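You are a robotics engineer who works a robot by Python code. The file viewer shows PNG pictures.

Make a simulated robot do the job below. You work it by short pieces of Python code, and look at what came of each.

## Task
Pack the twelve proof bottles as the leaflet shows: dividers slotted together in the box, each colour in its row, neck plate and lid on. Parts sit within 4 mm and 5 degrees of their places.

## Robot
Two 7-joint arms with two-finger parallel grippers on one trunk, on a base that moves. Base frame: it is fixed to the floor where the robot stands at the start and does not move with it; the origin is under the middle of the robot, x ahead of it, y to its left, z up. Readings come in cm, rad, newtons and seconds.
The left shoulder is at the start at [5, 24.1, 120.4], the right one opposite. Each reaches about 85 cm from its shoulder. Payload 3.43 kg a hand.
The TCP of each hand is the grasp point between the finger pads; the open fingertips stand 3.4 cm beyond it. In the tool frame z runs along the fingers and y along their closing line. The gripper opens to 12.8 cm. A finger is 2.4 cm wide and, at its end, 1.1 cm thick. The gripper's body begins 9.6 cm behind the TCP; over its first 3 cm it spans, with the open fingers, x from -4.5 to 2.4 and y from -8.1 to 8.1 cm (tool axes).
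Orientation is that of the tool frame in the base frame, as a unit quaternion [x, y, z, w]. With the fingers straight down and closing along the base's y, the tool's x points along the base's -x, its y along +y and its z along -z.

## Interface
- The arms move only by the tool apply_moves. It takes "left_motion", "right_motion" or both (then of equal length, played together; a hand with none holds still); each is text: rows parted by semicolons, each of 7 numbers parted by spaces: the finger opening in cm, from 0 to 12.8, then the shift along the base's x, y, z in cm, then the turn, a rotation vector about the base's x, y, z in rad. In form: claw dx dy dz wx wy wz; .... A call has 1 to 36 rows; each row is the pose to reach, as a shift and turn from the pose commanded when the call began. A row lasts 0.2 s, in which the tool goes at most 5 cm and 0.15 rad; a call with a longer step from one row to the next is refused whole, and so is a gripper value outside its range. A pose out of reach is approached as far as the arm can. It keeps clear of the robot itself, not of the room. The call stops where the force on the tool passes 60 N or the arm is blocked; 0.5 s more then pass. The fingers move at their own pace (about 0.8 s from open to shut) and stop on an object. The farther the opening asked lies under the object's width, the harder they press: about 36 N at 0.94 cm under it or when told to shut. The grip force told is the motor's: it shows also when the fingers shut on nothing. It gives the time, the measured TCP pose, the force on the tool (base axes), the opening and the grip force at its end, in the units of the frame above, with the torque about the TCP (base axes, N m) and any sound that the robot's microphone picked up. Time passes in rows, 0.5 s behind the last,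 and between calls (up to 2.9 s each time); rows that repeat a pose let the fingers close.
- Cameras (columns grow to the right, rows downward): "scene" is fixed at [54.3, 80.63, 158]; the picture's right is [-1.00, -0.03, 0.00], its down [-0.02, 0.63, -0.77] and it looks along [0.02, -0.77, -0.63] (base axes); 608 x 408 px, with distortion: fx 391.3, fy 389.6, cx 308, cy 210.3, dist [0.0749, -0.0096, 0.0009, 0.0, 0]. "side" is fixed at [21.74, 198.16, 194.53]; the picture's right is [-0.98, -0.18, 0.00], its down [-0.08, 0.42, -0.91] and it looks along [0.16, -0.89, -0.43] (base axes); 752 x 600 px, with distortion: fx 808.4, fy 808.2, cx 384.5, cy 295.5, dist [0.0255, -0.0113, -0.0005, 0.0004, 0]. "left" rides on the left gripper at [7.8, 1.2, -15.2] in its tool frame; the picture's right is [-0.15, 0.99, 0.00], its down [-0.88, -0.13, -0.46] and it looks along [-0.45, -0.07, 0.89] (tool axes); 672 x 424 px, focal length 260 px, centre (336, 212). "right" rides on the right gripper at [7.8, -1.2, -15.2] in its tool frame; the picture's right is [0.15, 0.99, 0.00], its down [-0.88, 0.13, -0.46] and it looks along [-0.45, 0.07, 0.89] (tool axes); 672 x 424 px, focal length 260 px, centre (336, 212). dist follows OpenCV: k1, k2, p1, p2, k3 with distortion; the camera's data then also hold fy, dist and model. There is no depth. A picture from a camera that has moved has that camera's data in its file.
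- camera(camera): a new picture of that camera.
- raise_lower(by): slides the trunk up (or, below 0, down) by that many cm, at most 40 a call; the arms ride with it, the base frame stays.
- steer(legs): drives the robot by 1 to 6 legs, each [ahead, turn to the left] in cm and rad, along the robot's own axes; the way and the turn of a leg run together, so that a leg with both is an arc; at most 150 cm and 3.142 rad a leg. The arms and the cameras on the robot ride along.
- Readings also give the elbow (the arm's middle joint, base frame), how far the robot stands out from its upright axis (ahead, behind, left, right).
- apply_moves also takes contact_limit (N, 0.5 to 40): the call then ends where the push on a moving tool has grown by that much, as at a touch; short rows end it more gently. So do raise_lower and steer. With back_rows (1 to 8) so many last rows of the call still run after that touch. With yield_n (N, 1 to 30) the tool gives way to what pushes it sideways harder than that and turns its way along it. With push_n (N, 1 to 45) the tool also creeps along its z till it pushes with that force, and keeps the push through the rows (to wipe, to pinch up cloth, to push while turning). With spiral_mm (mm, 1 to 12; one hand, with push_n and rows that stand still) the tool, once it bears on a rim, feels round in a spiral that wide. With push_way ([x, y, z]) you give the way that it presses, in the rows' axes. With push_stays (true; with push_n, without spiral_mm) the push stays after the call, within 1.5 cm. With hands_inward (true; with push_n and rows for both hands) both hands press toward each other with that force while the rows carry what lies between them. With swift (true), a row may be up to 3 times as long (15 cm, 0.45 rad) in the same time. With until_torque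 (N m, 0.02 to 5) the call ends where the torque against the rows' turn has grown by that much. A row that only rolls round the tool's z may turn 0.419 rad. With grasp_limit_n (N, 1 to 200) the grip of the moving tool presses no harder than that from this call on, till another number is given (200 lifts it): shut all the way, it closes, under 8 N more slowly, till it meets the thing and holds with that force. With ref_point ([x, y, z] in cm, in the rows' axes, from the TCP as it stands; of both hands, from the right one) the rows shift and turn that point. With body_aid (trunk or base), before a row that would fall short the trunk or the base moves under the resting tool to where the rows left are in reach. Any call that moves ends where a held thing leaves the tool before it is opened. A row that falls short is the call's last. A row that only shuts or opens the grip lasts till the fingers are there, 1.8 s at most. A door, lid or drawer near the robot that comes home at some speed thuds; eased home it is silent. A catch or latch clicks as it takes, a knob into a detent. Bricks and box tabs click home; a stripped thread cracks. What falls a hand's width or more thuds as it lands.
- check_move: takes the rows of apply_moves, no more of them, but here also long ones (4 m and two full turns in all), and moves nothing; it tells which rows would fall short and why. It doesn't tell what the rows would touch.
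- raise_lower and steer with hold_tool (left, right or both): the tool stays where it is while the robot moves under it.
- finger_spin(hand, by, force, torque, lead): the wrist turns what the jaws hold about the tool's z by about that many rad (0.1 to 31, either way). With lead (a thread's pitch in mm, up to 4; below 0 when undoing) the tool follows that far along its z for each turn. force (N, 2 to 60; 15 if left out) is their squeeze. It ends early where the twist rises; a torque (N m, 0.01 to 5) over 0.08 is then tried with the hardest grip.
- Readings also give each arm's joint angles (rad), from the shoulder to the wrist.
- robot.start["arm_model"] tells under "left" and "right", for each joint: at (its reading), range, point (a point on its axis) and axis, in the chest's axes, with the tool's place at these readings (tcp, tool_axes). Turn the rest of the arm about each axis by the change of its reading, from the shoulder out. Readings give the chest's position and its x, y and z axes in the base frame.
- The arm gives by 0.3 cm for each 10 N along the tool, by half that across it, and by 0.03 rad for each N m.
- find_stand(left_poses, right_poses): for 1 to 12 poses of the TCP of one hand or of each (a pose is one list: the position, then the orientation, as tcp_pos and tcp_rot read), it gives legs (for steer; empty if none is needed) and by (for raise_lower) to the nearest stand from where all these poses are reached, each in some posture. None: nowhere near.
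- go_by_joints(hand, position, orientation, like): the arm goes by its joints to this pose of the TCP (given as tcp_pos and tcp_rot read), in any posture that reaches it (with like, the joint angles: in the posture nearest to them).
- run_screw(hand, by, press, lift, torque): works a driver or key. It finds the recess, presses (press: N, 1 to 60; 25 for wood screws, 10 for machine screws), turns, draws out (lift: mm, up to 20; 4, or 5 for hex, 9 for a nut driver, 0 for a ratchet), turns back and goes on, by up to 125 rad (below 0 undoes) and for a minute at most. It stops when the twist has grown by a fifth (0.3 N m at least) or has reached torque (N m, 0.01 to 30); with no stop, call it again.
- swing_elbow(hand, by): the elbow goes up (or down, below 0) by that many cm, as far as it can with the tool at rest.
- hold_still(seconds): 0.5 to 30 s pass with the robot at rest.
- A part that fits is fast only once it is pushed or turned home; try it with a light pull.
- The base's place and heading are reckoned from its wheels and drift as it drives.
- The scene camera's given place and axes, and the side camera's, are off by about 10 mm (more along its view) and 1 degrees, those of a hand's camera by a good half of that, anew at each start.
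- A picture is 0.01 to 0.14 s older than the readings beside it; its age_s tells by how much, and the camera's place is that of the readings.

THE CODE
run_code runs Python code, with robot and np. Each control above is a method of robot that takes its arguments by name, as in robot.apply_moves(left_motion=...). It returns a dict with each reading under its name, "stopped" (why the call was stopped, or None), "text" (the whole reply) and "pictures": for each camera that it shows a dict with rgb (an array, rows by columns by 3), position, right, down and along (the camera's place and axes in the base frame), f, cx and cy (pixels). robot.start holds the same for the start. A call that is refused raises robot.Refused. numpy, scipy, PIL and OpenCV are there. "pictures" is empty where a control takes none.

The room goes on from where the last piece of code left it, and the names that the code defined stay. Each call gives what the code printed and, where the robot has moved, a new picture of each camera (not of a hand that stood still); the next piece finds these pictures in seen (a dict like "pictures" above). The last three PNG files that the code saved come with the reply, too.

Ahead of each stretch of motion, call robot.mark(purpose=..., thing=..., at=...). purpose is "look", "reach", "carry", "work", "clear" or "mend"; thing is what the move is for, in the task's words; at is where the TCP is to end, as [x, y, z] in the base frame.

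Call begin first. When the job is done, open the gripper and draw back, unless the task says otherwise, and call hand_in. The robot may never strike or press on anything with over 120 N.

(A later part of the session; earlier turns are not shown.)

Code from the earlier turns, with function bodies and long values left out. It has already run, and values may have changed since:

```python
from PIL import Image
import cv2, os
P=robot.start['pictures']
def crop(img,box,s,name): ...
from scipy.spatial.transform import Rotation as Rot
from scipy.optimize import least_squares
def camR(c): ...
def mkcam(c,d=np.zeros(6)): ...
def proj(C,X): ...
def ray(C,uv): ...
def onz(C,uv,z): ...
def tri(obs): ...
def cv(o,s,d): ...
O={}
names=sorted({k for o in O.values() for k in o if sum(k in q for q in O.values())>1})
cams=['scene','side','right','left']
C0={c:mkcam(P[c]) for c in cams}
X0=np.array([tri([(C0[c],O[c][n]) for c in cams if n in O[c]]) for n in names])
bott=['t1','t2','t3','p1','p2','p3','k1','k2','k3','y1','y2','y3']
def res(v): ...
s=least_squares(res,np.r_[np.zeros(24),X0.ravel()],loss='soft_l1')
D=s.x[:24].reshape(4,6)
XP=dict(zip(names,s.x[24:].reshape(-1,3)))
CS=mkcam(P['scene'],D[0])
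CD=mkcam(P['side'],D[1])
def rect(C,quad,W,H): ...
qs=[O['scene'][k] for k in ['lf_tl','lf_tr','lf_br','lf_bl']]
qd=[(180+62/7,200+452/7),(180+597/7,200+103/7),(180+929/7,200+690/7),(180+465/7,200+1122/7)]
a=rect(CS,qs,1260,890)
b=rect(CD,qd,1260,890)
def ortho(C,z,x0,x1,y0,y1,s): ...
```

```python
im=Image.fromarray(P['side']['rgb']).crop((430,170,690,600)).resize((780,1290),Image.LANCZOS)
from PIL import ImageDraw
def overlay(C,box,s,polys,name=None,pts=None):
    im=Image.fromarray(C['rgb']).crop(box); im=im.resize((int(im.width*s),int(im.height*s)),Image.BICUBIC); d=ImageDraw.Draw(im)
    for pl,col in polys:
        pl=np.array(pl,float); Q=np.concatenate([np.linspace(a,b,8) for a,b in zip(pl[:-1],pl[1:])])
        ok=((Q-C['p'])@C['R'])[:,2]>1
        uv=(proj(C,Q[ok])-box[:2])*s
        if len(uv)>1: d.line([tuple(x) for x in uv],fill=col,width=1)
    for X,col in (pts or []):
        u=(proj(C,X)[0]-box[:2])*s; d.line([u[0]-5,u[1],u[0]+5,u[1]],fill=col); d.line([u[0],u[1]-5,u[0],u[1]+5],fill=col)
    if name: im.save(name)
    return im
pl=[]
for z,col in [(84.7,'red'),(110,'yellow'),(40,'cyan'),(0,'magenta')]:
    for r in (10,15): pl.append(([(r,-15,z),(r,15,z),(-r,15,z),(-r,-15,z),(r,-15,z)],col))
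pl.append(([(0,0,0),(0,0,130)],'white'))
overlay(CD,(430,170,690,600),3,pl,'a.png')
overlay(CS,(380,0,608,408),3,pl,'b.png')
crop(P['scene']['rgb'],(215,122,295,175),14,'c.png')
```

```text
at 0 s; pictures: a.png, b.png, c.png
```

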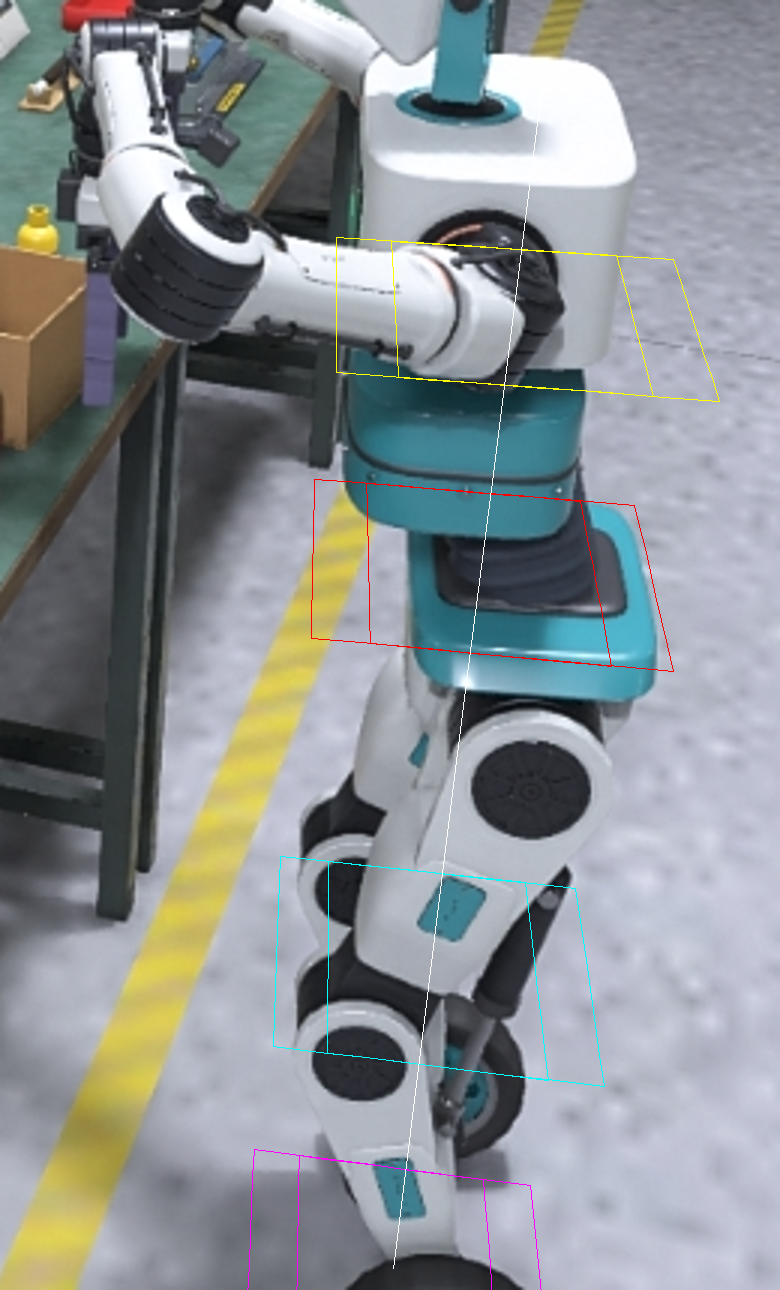

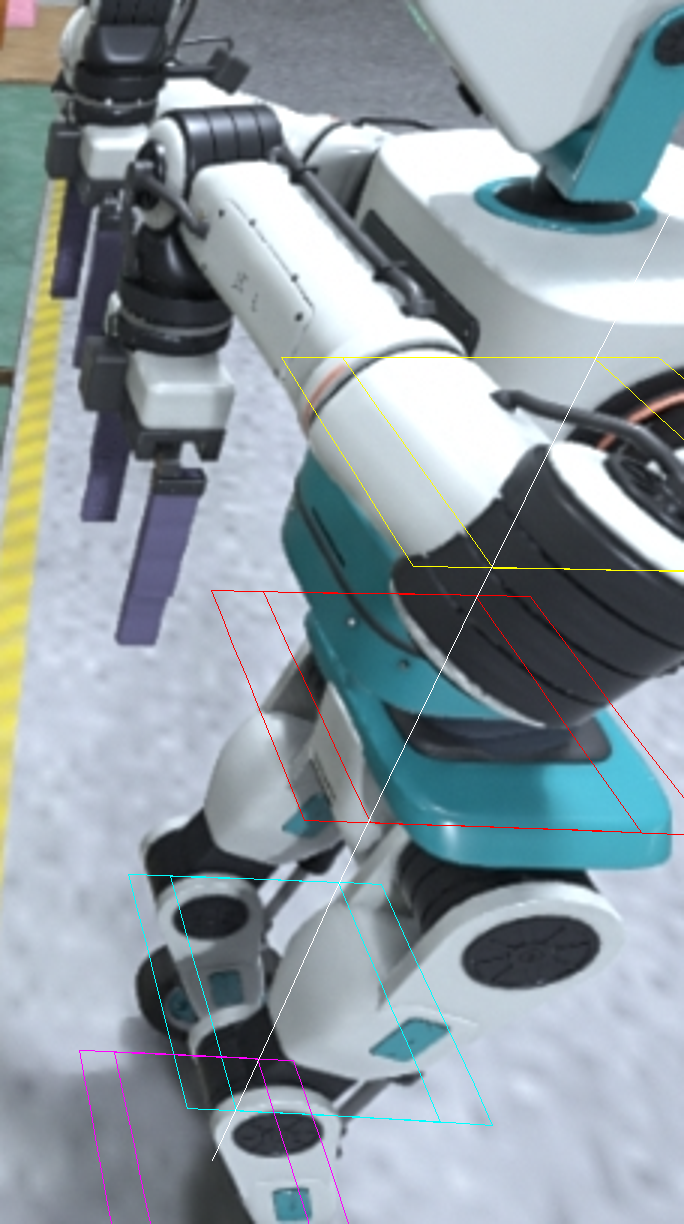

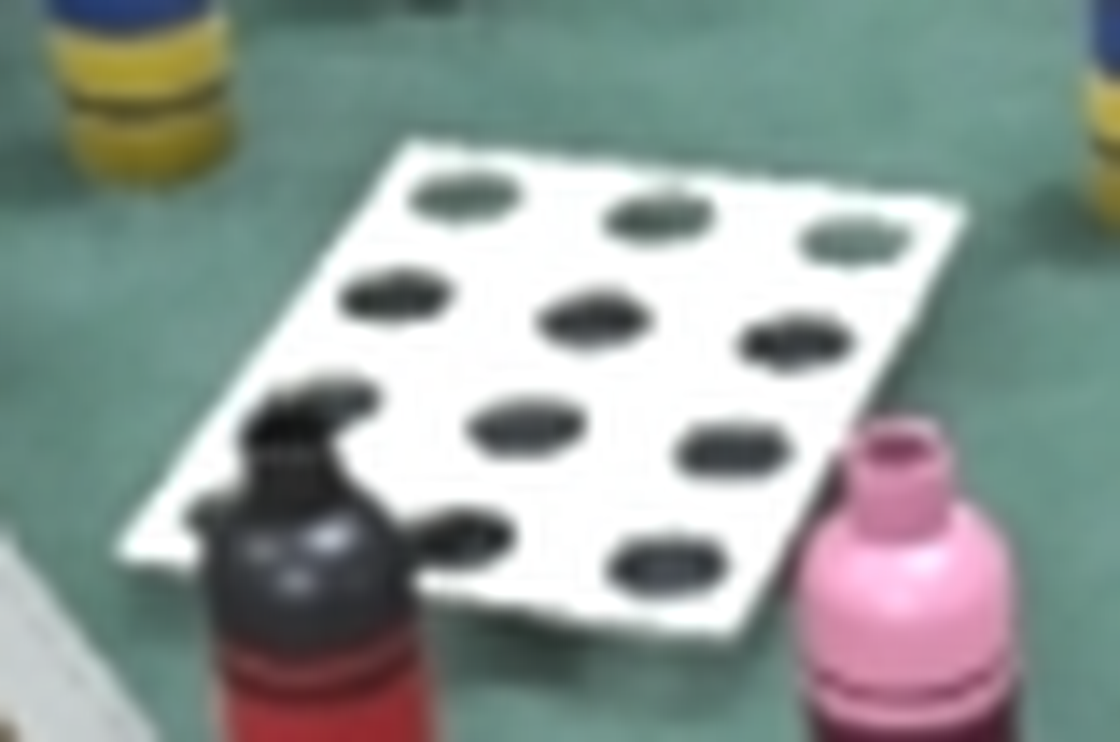

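```python
AM=robot.start['arm_model']
def fk(h,q):
    m=AM[h]; R=np.eye(3); t=np.zeros(3); pts=[]
    for i in range(7):
        a=np.array(m['axis'][i]); a=a/np.linalg.norm(a); p=np.array(m['point'][i])
        pts.append(R@p+t)
        Ri=Rot.from_rotvec(a*(q[i]-m['at'][i])).as_matrix()
        t=R@(p-Ri@p)+t; R=R@Ri
    return R@np.array(m['tcp'])+t, R@np.array(m['tool_axes']).T, np.array(pts)
def ik(h,p,R,q0):
    lo,hi=np.array(AM[h]['range']).T
    def f(q):
        a,b,_=fk(h,q); return np.r_[a-p,30*Rot.from_matrix(b@R.T).as_rotvec(),0.03*(q-q0)]
    s=least_squares(f,np.clip(q0,lo+.03,hi-.03),bounds=(lo+.02,hi-.02)); return s.x,np.linalg.norm(s.fun[:6])
def Rz(a): return Rot.from_euler('z',a,degrees=True).as_matrix()
R0=np.diag([-1.,1,-1])
def Rtool(psi,tilt=0,taz=None):
    """psi: azimuth of tool x (camera side); tilt: fingers lean toward azimuth taz (default away from camera)"""
    R=Rz(psi-180)@R0
    if tilt:
        if taz is None: taz=psi-180
        ax=np.array([np.sin(np.radians(taz)),-np.cos(np.radians(taz)),0]); R=Rot.from_rotvec(ax*np.radians(tilt)).as_matrix()@R
    return R
TA=-10.6
def uv2xy(u,v): return (Rz(TA)@[u,v,0])[:2]
for (u,v,hd) in [(21.5,-5,2),(20,-5,0),(23,-5,0)]:
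    b=np.r_[uv2xy(u,v),120.36]; H=TA+hd; print('stand',b,H)
    def t(h,name,p,R):
        q,e=ik(h,Rz(-H)@(np.array(p)-b),Rz(-H)@R,np.array(AM[h]['at'])); print('  ',h,name,round(e,2),q,Rz(-H)@(np.array(p)-b))
    t('left','S3',[66,43.4,97],Rtool(170)); t('left','t1',[84.5,21,99.5],Rtool(190)); t('left','boxL',[50.5,-30.3,97],Rtool(74)); t('left','boxS',[47,-34.5,97],Rtool(164))
    t('left','k2',[78.9,-18.2,99.5],Rtool(150))
    t('right','t3',[94,-41.3,99],Rtool(175,45)); t('right','y3',[88.4,-52.8,99.5],Rtool(165,35));t('right','ynear',[41.3,-35.5,99.7],Rtool(250)); t('right','plate',[77,-40,88.5],Rtool(170))
    t('right','lid',[73.5,-7.2,88.5],Rtool(263));t('left','lid',[76,17.2,88.5],Rtool(83))
```

```text
stand [ 20.21  -8.87 120.36] -8.6
   left S3 0.0 [ 1.75  1.55 -1.75  1.5   1.57 -1.57 -0.07] [ 37.46  58.53 -23.36]
   left t1 0.0 [ 1.7   0.73 -1.75  0.94  1.71 -1.56  0.53] [ 59.1   39.15 -20.86]
   left boxL 0.0 [ 1.69 -0.29 -1.67  1.38  1.7  -1.46 -0.04] [ 33.15 -16.66 -23.36]
   left boxS 1.65 [ 1.58 -0.38 -1.57  1.34  1.58 -1.54  1.59] [ 30.32 -21.34 -23.36]
   left k2 0.0 [ 1.67 -0.16 -1.72  0.55  1.76 -1.56  0.33] [ 59.42  -0.45 -20.86]
   right t3 0.0 [ 1.48  0.42 -1.56  0.93 -2.05  0.82 -2.51] [ 77.81 -21.03 -21.36]
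   right y3 0.0 [ 1.51  0.6  -1.51  0.95 -1.93  1.03 -2.6 ] [ 73.99 -33.24 -20.86]
   right ynear 3.25 [ 1.12  0.94 -0.92  2.49 -1.45  1.99 -2.98] [ 24.83 -23.18 -20.66]
   right plate 0.0 [ 1.4   0.42 -1.52  0.92 -1.69  1.46 -2.61] [ 60.8  -22.29 -31.86]
   right lid 11.02 [ 1.76 -0.13 -2.13  1.44 -1.57  0.97 -2.98] [ 52.44   9.62 -31.86]
   left lid 0.0 [ 1.56  0.92 -1.81  1.46  1.59 -1.32 -1.  ] [ 51.26  34.12 -31.86]
stand [ 18.74  -8.59 120.36] -10.6
   left S3 0.0 [ 1.75  1.56 -1.74  1.47  1.57 -1.58 -0.08] [ 36.89  59.8  -23.36]
   left t1 0.0 [ 1.7   0.73 -1.75  0.88  1.71 -1.56  0.5 ] [ 59.2   41.19 -20.86]
   left boxL 0.0 [ 1.68 -0.25 -1.67  1.37  1.7  -1.47 -0.06] [ 35.21 -15.49 -23.36]
   left boxS 0.73 [ 1.58 -0.38 -1.57  1.27  1.58 -1.56  1.56] [ 32.54 -20.27 -23.36]
   left k2 0.0 [ 1.66 -0.16 -1.73  0.46  1.76 -1.57  0.27] [ 60.9    1.62 -20.86]
   right t3 0.0 [ 1.49  0.27 -1.58  0.7  -1.93  0.77 -2.66] [ 79.99 -18.3  -21.36]
   right y3 0.0 [ 1.53  0.45 -1.53  0.73 -1.86  0.99 -2.71] [ 76.6  -30.64 -20.86]
   right ynear 2.52 [ 1.14  0.9  -0.95  2.49 -1.5   1.99 -2.98] [ 27.13 -22.3  -20.66]
   right plate 0.0 [ 1.42  0.27 -1.53  0.69 -1.66  1.45 -2.73] [ 63.04 -20.15 -31.86]
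   right lid 12.26 [ 1.77 -0.18 -2.16  1.41 -1.57  0.92 -2.98] [ 53.57  11.44 -31.86]
   left lid 0.0 [ 1.55  0.93 -1.81  1.43  1.6  -1.32 -1.01] [ 51.54  35.89 -31.86]
stand [ 21.69  -9.15 120.36] -10.6
   left S3 0.0 [ 1.75  1.66 -1.72  1.57  1.55 -1.59 -0.08] [ 33.89  59.8  -23.36]
   left t1 0.0 [ 1.72  0.86 -1.75  1.1   1.69 -1.56  0.6 ] [ 56.2   41.19 -20.86]
   left boxL 0.0 [ 1.69 -0.26 -1.66  1.46  1.7  -1.46  0.04] [ 32.21 -15.49 -23.36]
   left boxS 0.88 [ 1.58 -0.38 -1.57  1.37  1.58 -1.55  1.65] [ 29.54 -20.27 -23.36]
   left k2 0.0 [ 1.68 -0.   -1.71  0.82  1.75 -1.54  0.47] [ 57.9    1.62 -20.86]
   right t3 0.0 [ 1.48  0.41 -1.56  0.98 -2.08  0.83 -2.47] [ 76.99 -18.3  -21.36]
   right y3 0.0 [ 1.51  0.59 -1.51  1.   -1.95  1.04 -2.57] [ 73.6  -30.64 -20.86]
   right ynear 3.5 [ 1.14  0.91 -0.94  2.49 -1.44  1.99 -2.98] [ 24.13 -22.3  -20.66]
   right plate 0.0 [ 1.4   0.41 -1.52  0.97 -1.69  1.47 -2.58] [ 60.04 -20.15 -31.86]
   right lid 10.69 [ 1.76 -0.17 -2.11  1.44 -1.57  0.98 -2.98] [ 50.57  11.44 -31.86]
   left lid 0.0 [ 1.57  1.02 -1.84  1.58  1.57 -1.31 -0.95] [ 48.54  35.89 -31.86]
at 0 s; pictures: none, as the robot has not moved
```

```python
last=robot.start
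def pose(h,r=None):
    r=r or last
    return np.array(r[h+'_tcp_pos'],float),Rot.from_quat(r[h+'_tcp_rot']).as_matrix()
def rowtxt(rows): return '; '.join(' '.join('%.4f'%x for x in r) for r in rows)
def relrow(p0,R0_,p,R,g): return np.r_[g,np.array(p)-p0,Rot.from_matrix(R@R0_.T).as_rotvec()]
def chk(L=None,R=None):
    kw={}
    for h,W in (('left',L),('right',R)):
        if W:
            p0,r0=pose(h); kw[h+'_motion']=rowtxt([relrow(p0,r0,*w) for w in W])
    try: return robot.check_move(**kw)['text']
    except robot.Refused as e: return 'REF '+str(e)
park=([33,-37,110],Rtool(180),4)
for x in (26.5,28.5):
  for psi in (90,130,175):
    print(x,psi,chk([([x,5,112],Rtool(psi),3),([x,-.5,112],Rtool(psi),3),([x,-.5,99.7],Rtool(psi),3)],[park]*3))
for x in (31,33):
    print(x,chk([([x,5,112],Rtool(175),3),([x,-13.3,110],Rtool(175),3),([x,-13.3,97],Rtool(175),3)],[park]*3))
```

```text
26.5 90 every row is in reach
26.5 130 every row is in reach
26.5 175 every row is in reach
28.5 90 every row is in reach
28.5 130 every row is in reach
28.5 175 every row is in reach
31 every row is in reach
33 every row is in reach
at 0 s; pictures: scene, side
```

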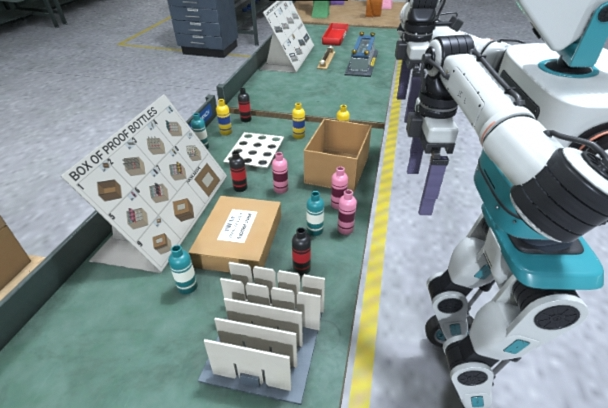

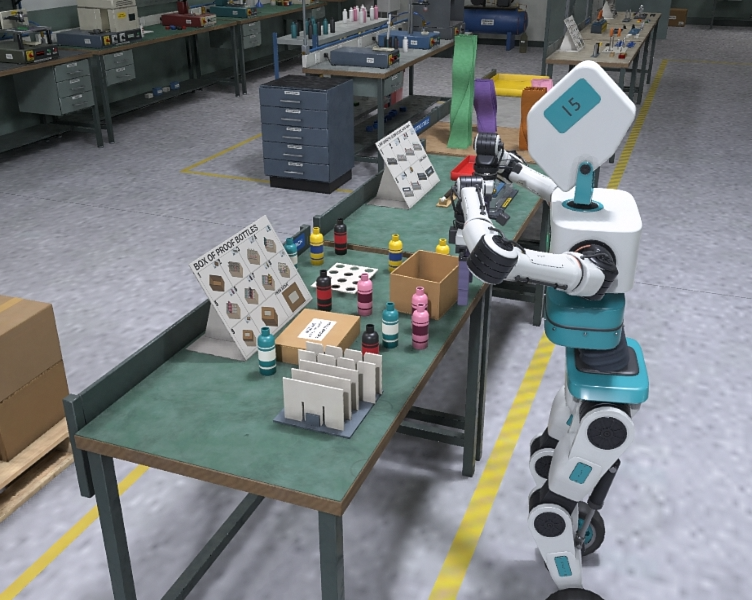

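```python
for x in (25,23,20):
    print(x,chk([([x,5,112],Rtool(175),3),([x,-.5,112],Rtool(175),3),([x,-.5,99.7],Rtool(175),3)],[park]*3))
parkL=([35,25,110],Rtool(180),4)
print(chk([parkL]*5,[([45,-30,112],Rtool(90),3),([60,-20,108],Rtool(10,20),3),([79.4,-12.8,98.2],Rtool(10,45,10),3),([37,-1,112],Rtool(80,45,80),3),([37,-3,98.5],Rtool(80,45,80),3)]))
print(chk([parkL]*4,[([45,-30,112],Rtool(90),3),([60,-25,108],Rtool(0),3),([26.2,-16.5,112],Rtool(60),3),([26.2,-16.5,99.7],Rtool(60),3)]))
goal=np.r_[uv2xy(21,-11),np.radians(TA)]
def arc(s,l):
    x,y,h=s; d,t=l
    ch=d*np.sinc(t/2/np.pi); return np.array([x+ch*np.cos(h+t/2),y+ch*np.sin(h+t/2),h+t])
def f(v): return np.r_[(arc(arc([0,0,0],v[:2]),v[2:])-goal)*[1,1,30],0.01*(v[0]-v[2])]
legs=least_squares(f,[12,-.8,12,.6]).x; print(goal,legs,arc([0,0,0],legs[:2]))
```

```text
25 every row is in reach
23 left hand would fall short: row 1, 2, 3 (row 1: the arm would meet the robot's body; short by 2.0 cm and 0.017 rad; the last pose is in reach with the trunk moved by -15.0 cm; with body_aid the robot looks for a place from which the rows are in reach)
20 left hand would fall short: row 1, 2, 3 (row 1: the arm would meet the robot's body; short by 5.2 cm and 0.017 rad; no clear posture reaches the last pose from here; it does with the base -10.0 cm ahead and 0.0 to the left; it does with the tool turned by [0.017, 0.262, 0.0] rad about the base axes; with body_aid the robot looks for a place from which the rows are in reach)
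right hand would fall short: row 2, 3 (row 2: joint 6 at its end (1 is at the shoulder); short by 2.6 cm and 0.192 rad; another posture of the arm reaches the last pose; with body_aid the robot looks for a place from which the rows are in reach)
right hand would fall short: row 2, 3 (row 2: joint 7 at its end (1 is at the shoulder); short by 8.9 cm and 2.583 rad; another posture of the arm reaches the last pose; with body_aid the robot looks for a place from which the rows are in reach)
[ 18.62 -14.68  -0.19] [12.55 -1.24 12.55  1.06] [ 9.56 -6.84 -1.24]
at 0 s; pictures: scene, side
```

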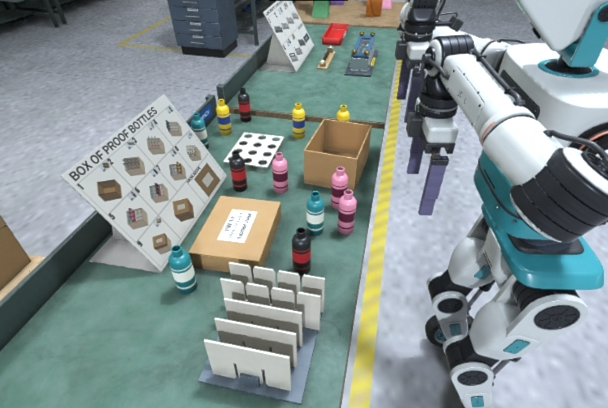

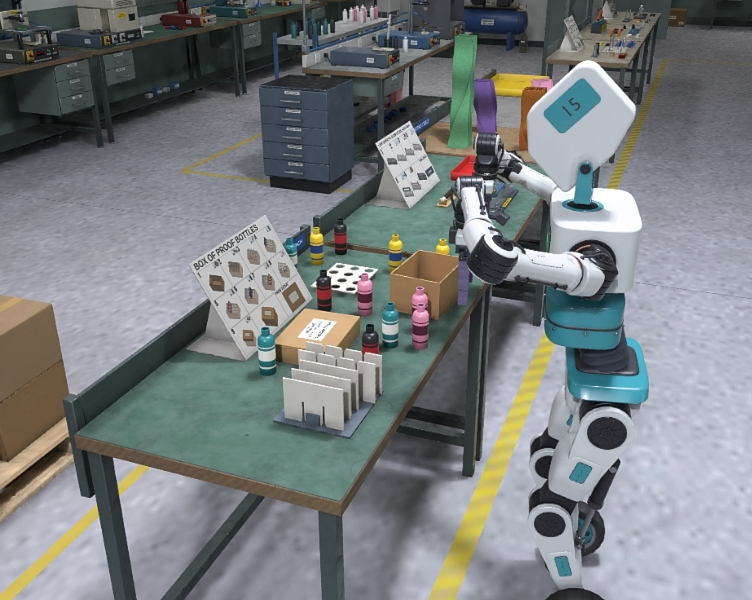

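```python
def f(v): return (arc(arc(arc([0,0,0],[3.5,v[0]]),[v[1],0]),[3.5,v[2]])-goal)*[1,1,30]
v=least_squares(f,[-.7,17,.5]).x; LG=[[3.5,float(v[0])],[float(v[1]),0.0],[3.5,float(v[2])]]; print(LG)
robot.mark(purpose='reach',thing='dividers',at=[55.0,-6.5,112.7])
last=robot.steer(legs=LG); print(last['text'])
```

```text
[[3.5, -0.7627683451827643], [17.120234014843213, 0.0], [3.5, 0.5777634444713653]]
time: 5.2
left_tcp_pos: [54.92, -6.16, 112.77]
left_tcp_rot: [0.092, 0.996, 0.0, 0.0]
left_ft_force: [-0.9, -0.6, -0.6]
left_moment: [0.0, -0.01, -0.01]
left_gripper_width: 12.78
left_grasp_force: 0.1
left_joint angles: [2.002, 0.733, -1.491, 2.07, 2.033, -1.731, 1.388]
left_elbow: [53.32, 23.67, 130.67]
right_tcp_pos: [46.92, -38.43, 115.17]
right_tcp_rot: [0.092, 0.996, 0.0, 0.0]
right_ft_force: [-0.4, -1.0, -0.4]
right_moment: [0.01, 0.02, -0.02]
right_gripper_width: 12.8
right_grasp_force: 0.1
right_joint angles: [1.738, 0.789, -1.08, 2.115, -1.117, 2.011, -1.681]
right_elbow: [37.59, -63.68, 125.48]
trunk travel left (down, up): [-37.5, 2.6]
robot x, y, heading: [18.99, -14.08, -0.183]
stands out: [38.7, 28.0, 49.4, 51.8]
chest position: [18.58, -14.45, 120.43]
chest axes: [[0.983, -0.1834, 0.0004], [0.1834, 0.983, 0.0004], [-0.0004, -0.0004, 1.0]]
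at 5 s; pictures: scene, right, left, side
```

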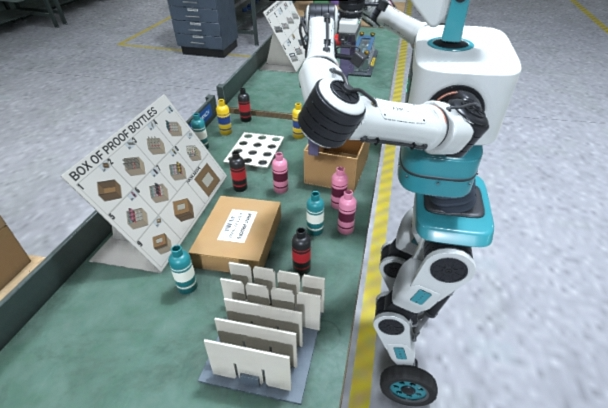

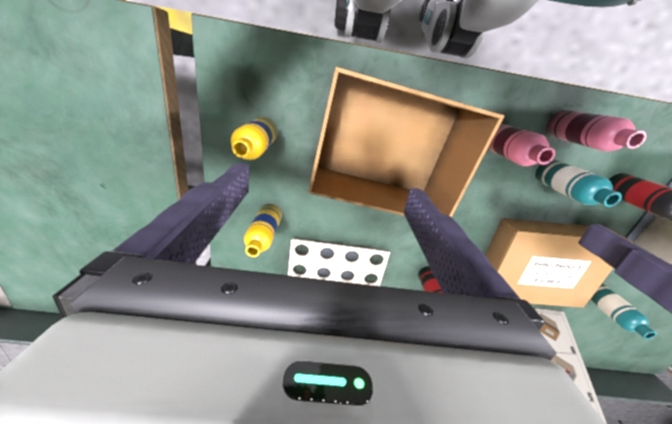

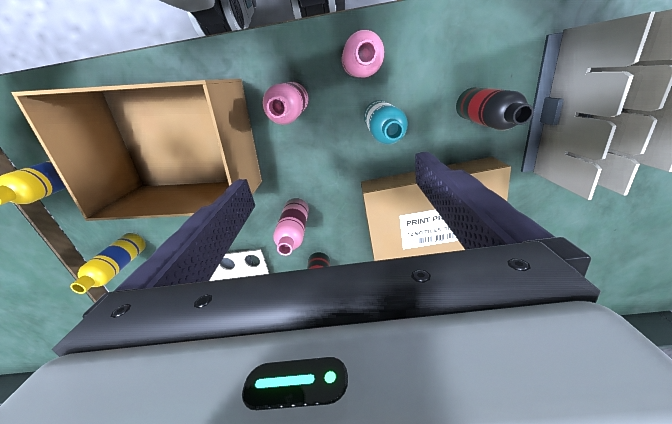

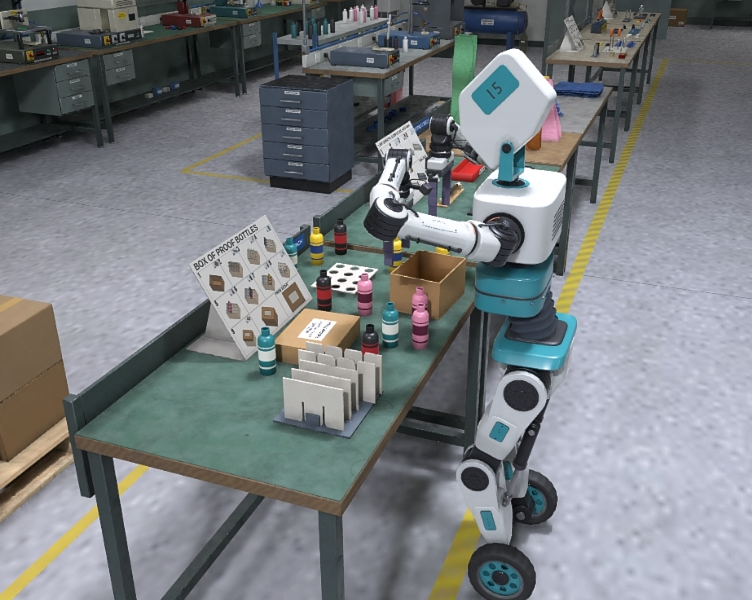

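```python
SH={}  # stored shots
def keep(name,cam,pic,r):
    SH[name]=dict(cam=cam,pic=pic,r={k:v for k,v in r.items() if k!='pictures'})
for c in cams: keep(c+'0',c,P[c],robot.start)
for c in cams: keep(c+'1',c,seen[c],last)
def zoom(name,box,s,fn,grid=10):
    img=SH[name]['pic']['rgb']
    im=Image.fromarray(img).crop(box); im=im.resize((int(im.width*s),int(im.height*s)),Image.BICUBIC); im.save(fn)
zoom('right1',(220,50,530,300),5,'a.png')
zoom('left1',(0,20,320,300),5,'b.png')
zoom('left1',(330,0,672,270),5,'c.png')
for k in ('left','right'): print({a:b for a,b in seen[k].items() if a!='rgb'})
```

```text
{'position': array([ 47.49,  -3.67, 127.98]), 'right': array([ 0.33,  0.95, -0.  ]), 'down': array([ 0.84, -0.29,  0.46]), 'along': array([ 0.43, -0.15, -0.89]), 'f': 259.9, 'cx': 336.0, 'cy': 212.0, 'age_s': 0.04}
{'position': array([ 39.21, -38.36, 130.46]), 'right': array([0.04, 1.  , 0.  ]), 'down': array([ 0.89, -0.03,  0.46]), 'along': array([ 0.46, -0.02, -0.89]), 'f': 259.9, 'cx': 336.0, 'cy': 212.0, 'age_s': 0.015}
at 5 s; pictures: a.png, b.png, c.png
```

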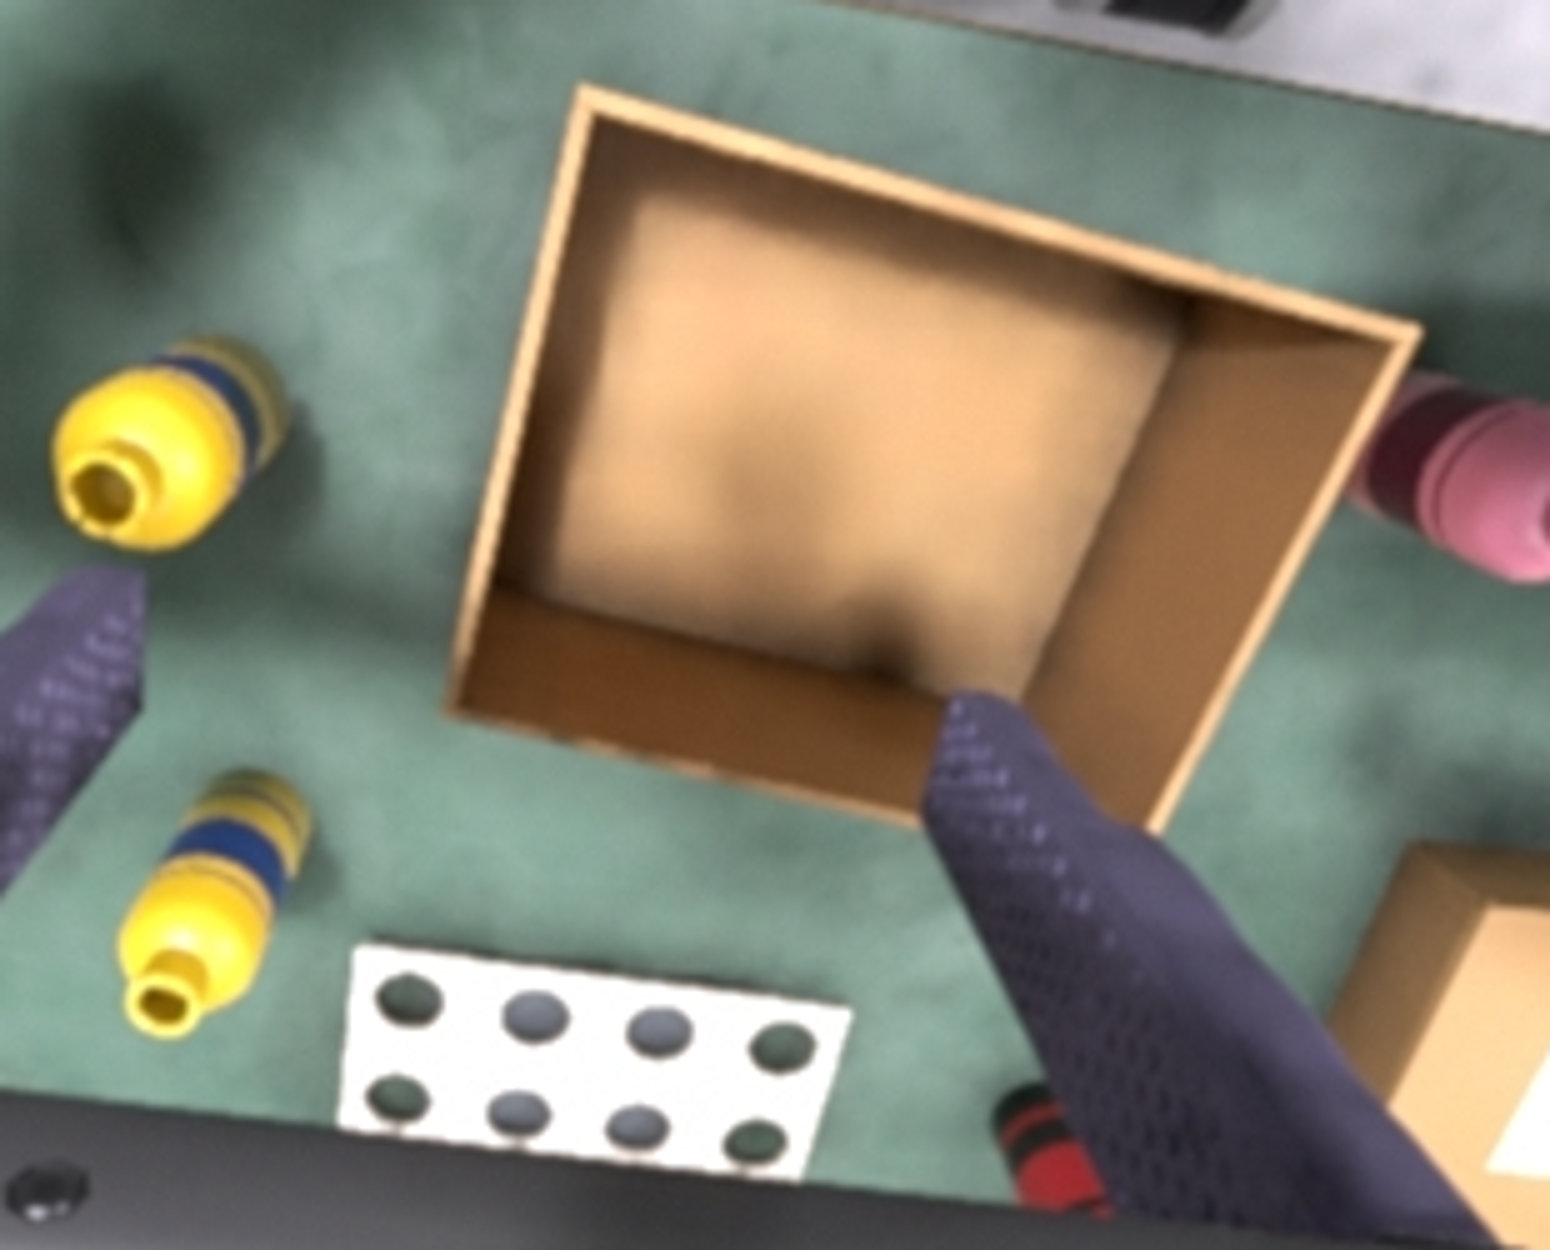

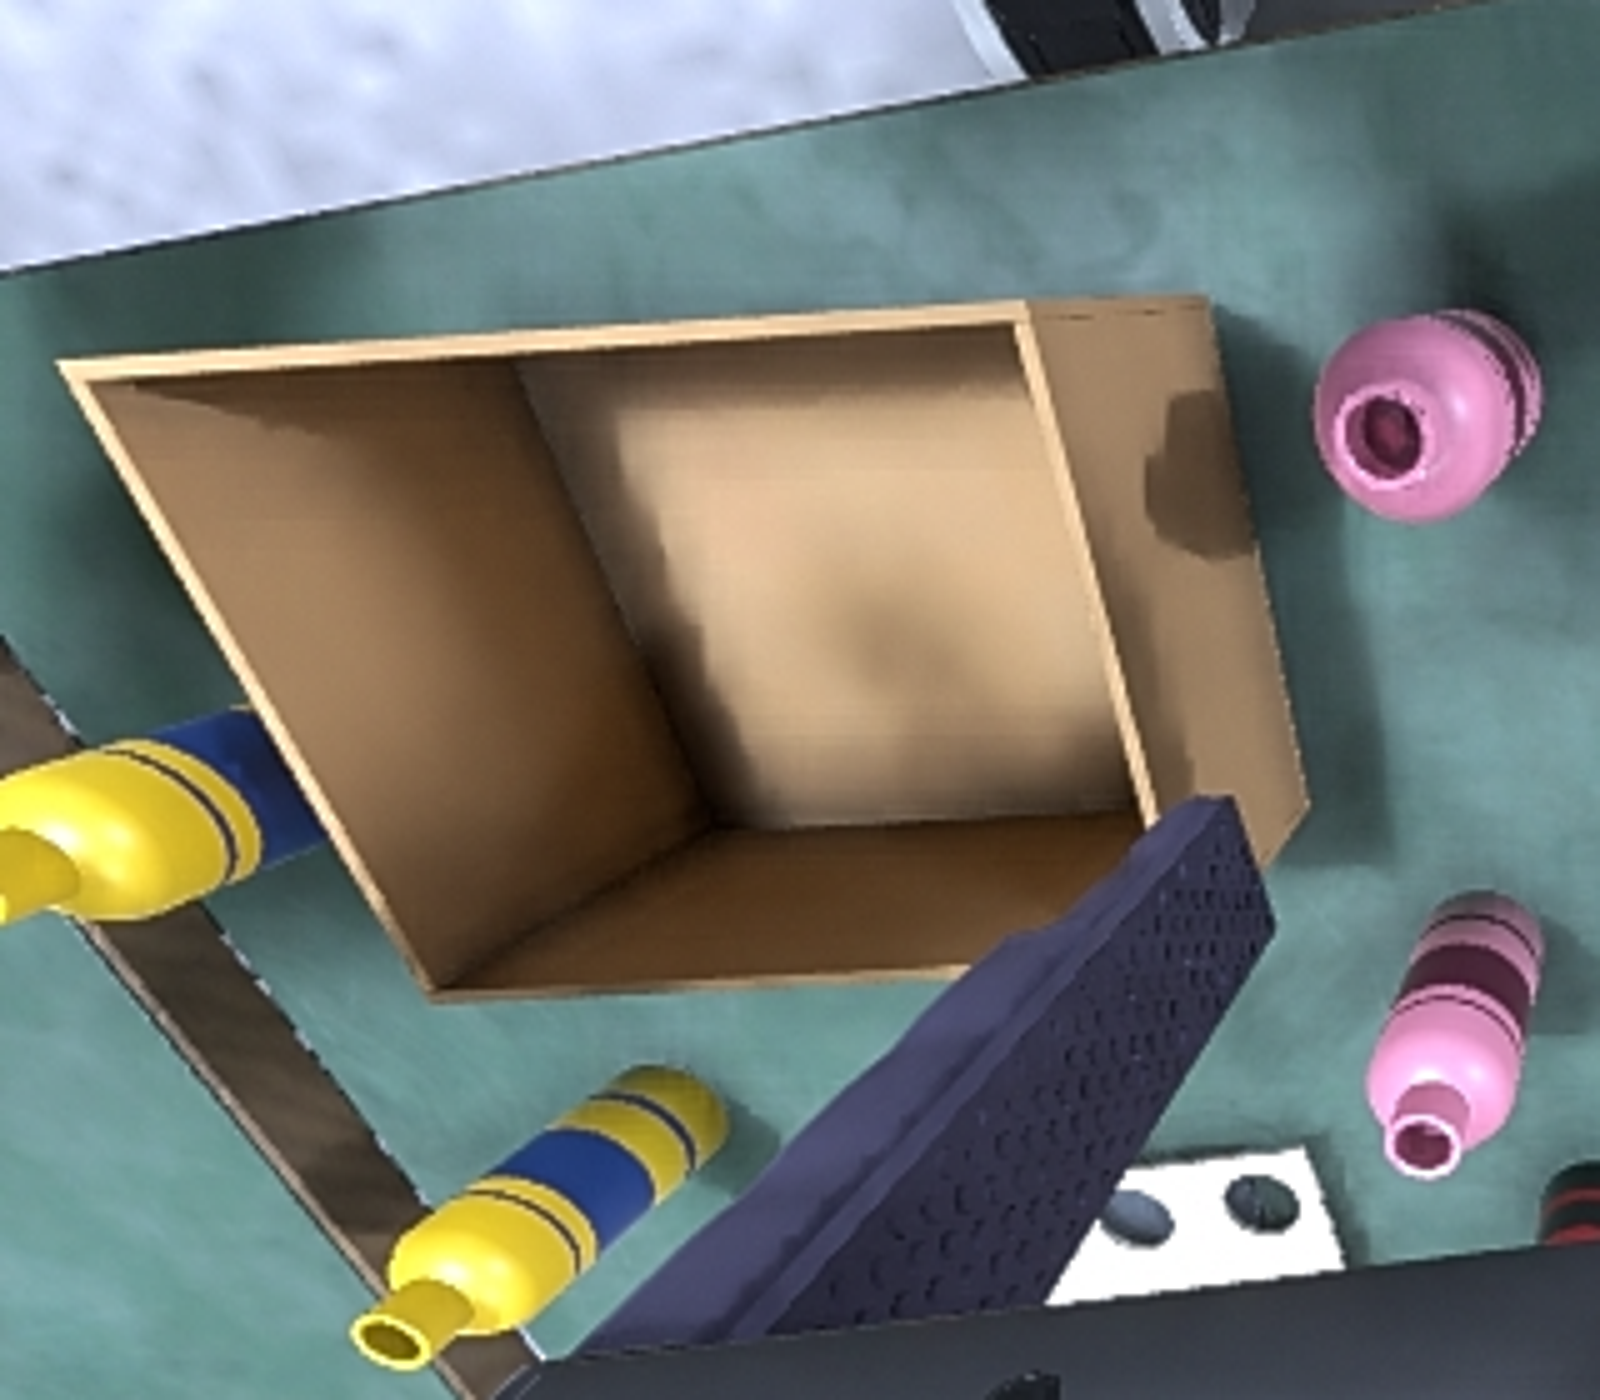

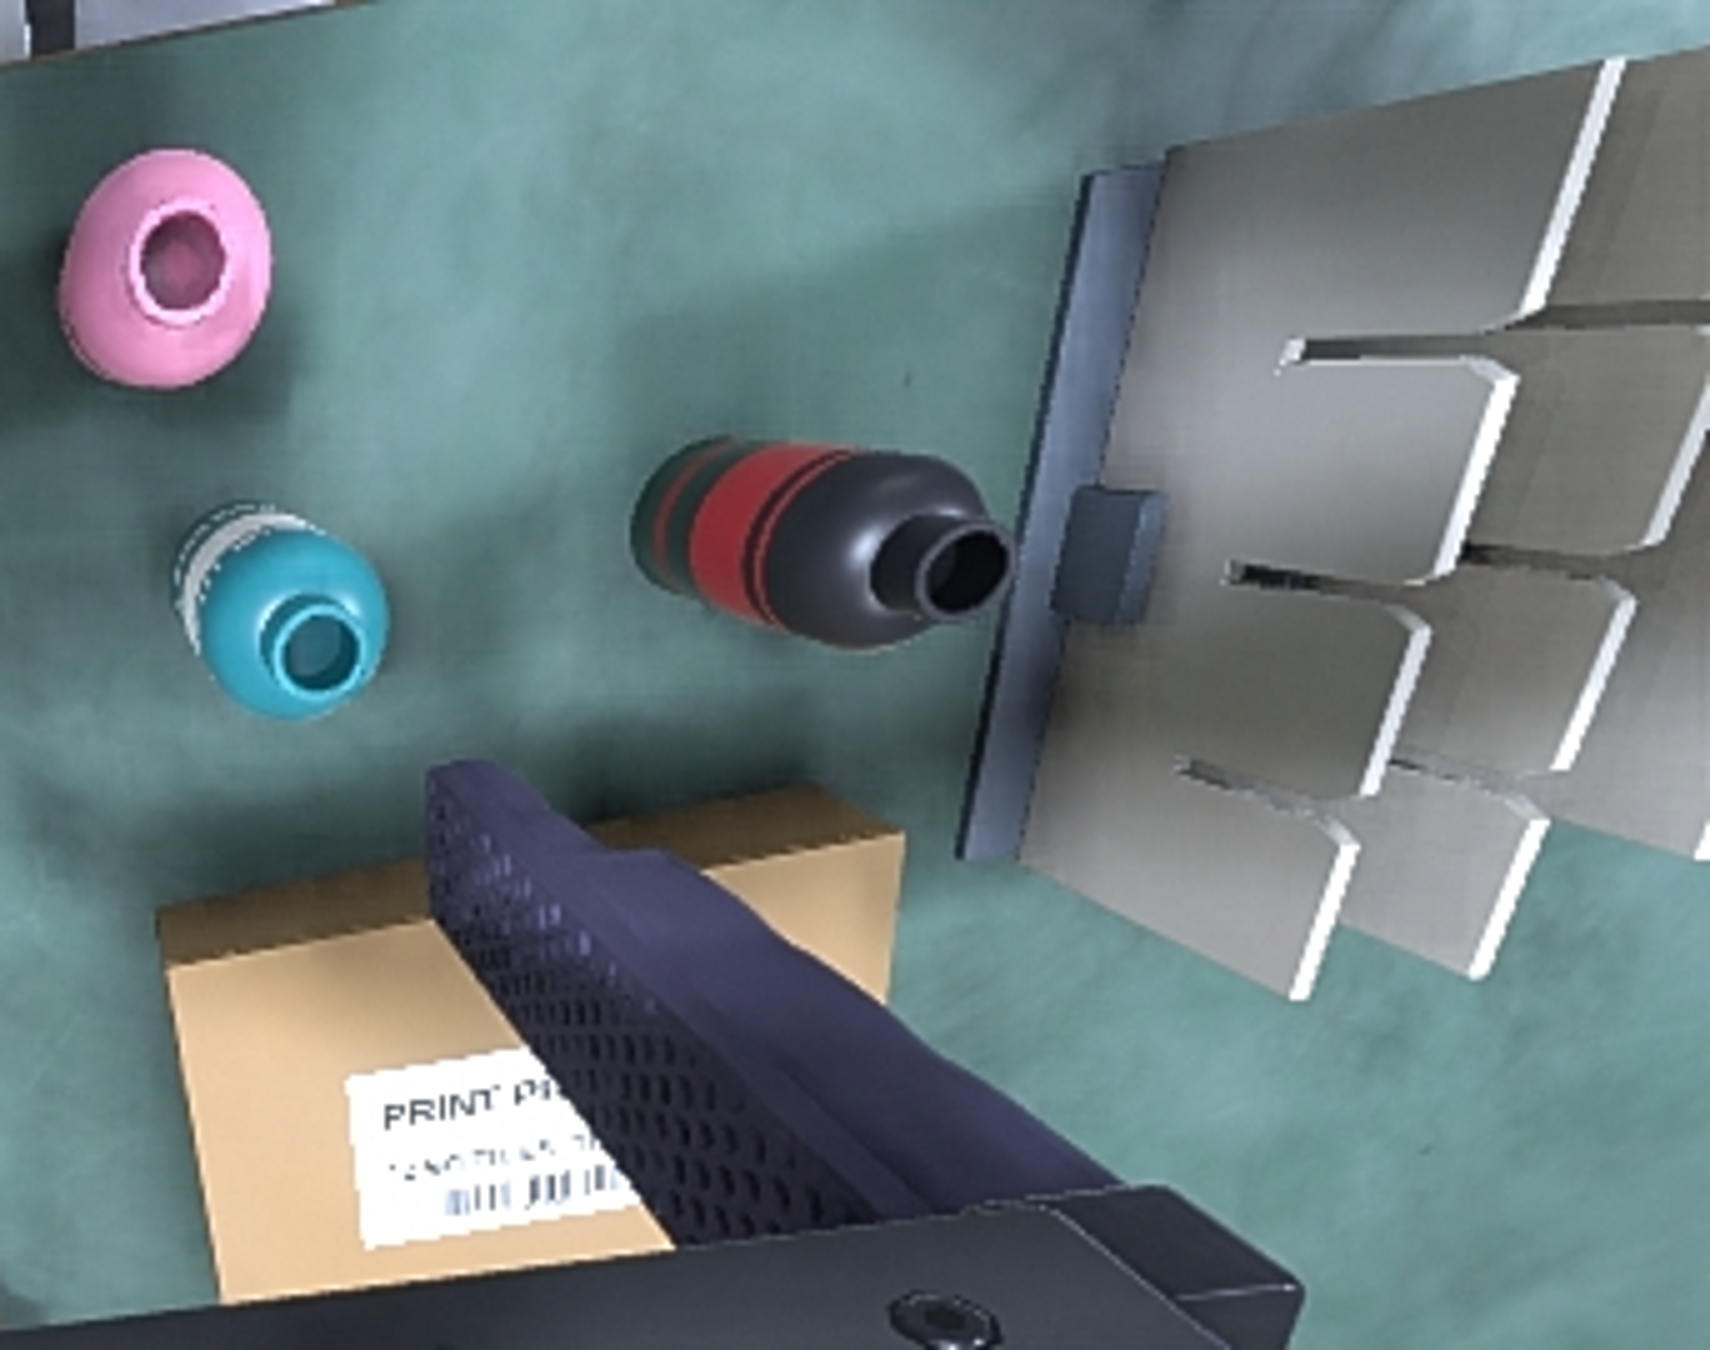

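```python
for n,s_ in SH.items():
    h=s_['cam']
    if h in('left','right'):
        p,R=pose(h,s_['r']); print(n,np.round(R.T@(s_['pic']['position']-p),3),np.round(Rot.from_matrix(R.T@camR(s_['pic'])).as_rotvec(),4).tolist(), s_['r'][h+'_tcp_rot'])
zoom('right1',(200,140,460,240),6,'a.png')
zoom('left1',(200,140,460,240),6,'b.png')
zoom('right1',(480,90,672,350),5,'c.png')
```

```text
right0 [  7.85  -1.05 -15.28] [-0.3915, -0.3386, 1.3979] [-0.001, 1.0, 0.0, -0.001]
left0 [  7.82   1.12 -15.14] [-0.3495, -0.4049, 1.6815] [0.0, 1.0, 0.0, 0.0]
right1 [  7.59  -1.34 -15.29] [-0.3918, -0.3378, 1.3953] [0.092, 0.996, 0.0, 0.0]
left1 [  7.76   1.09 -15.21] [-0.3494, -0.4059, 1.6826] [0.092, 0.996, 0.0, 0.0]
at 5 s; pictures: a.png, b.png, c.png
```

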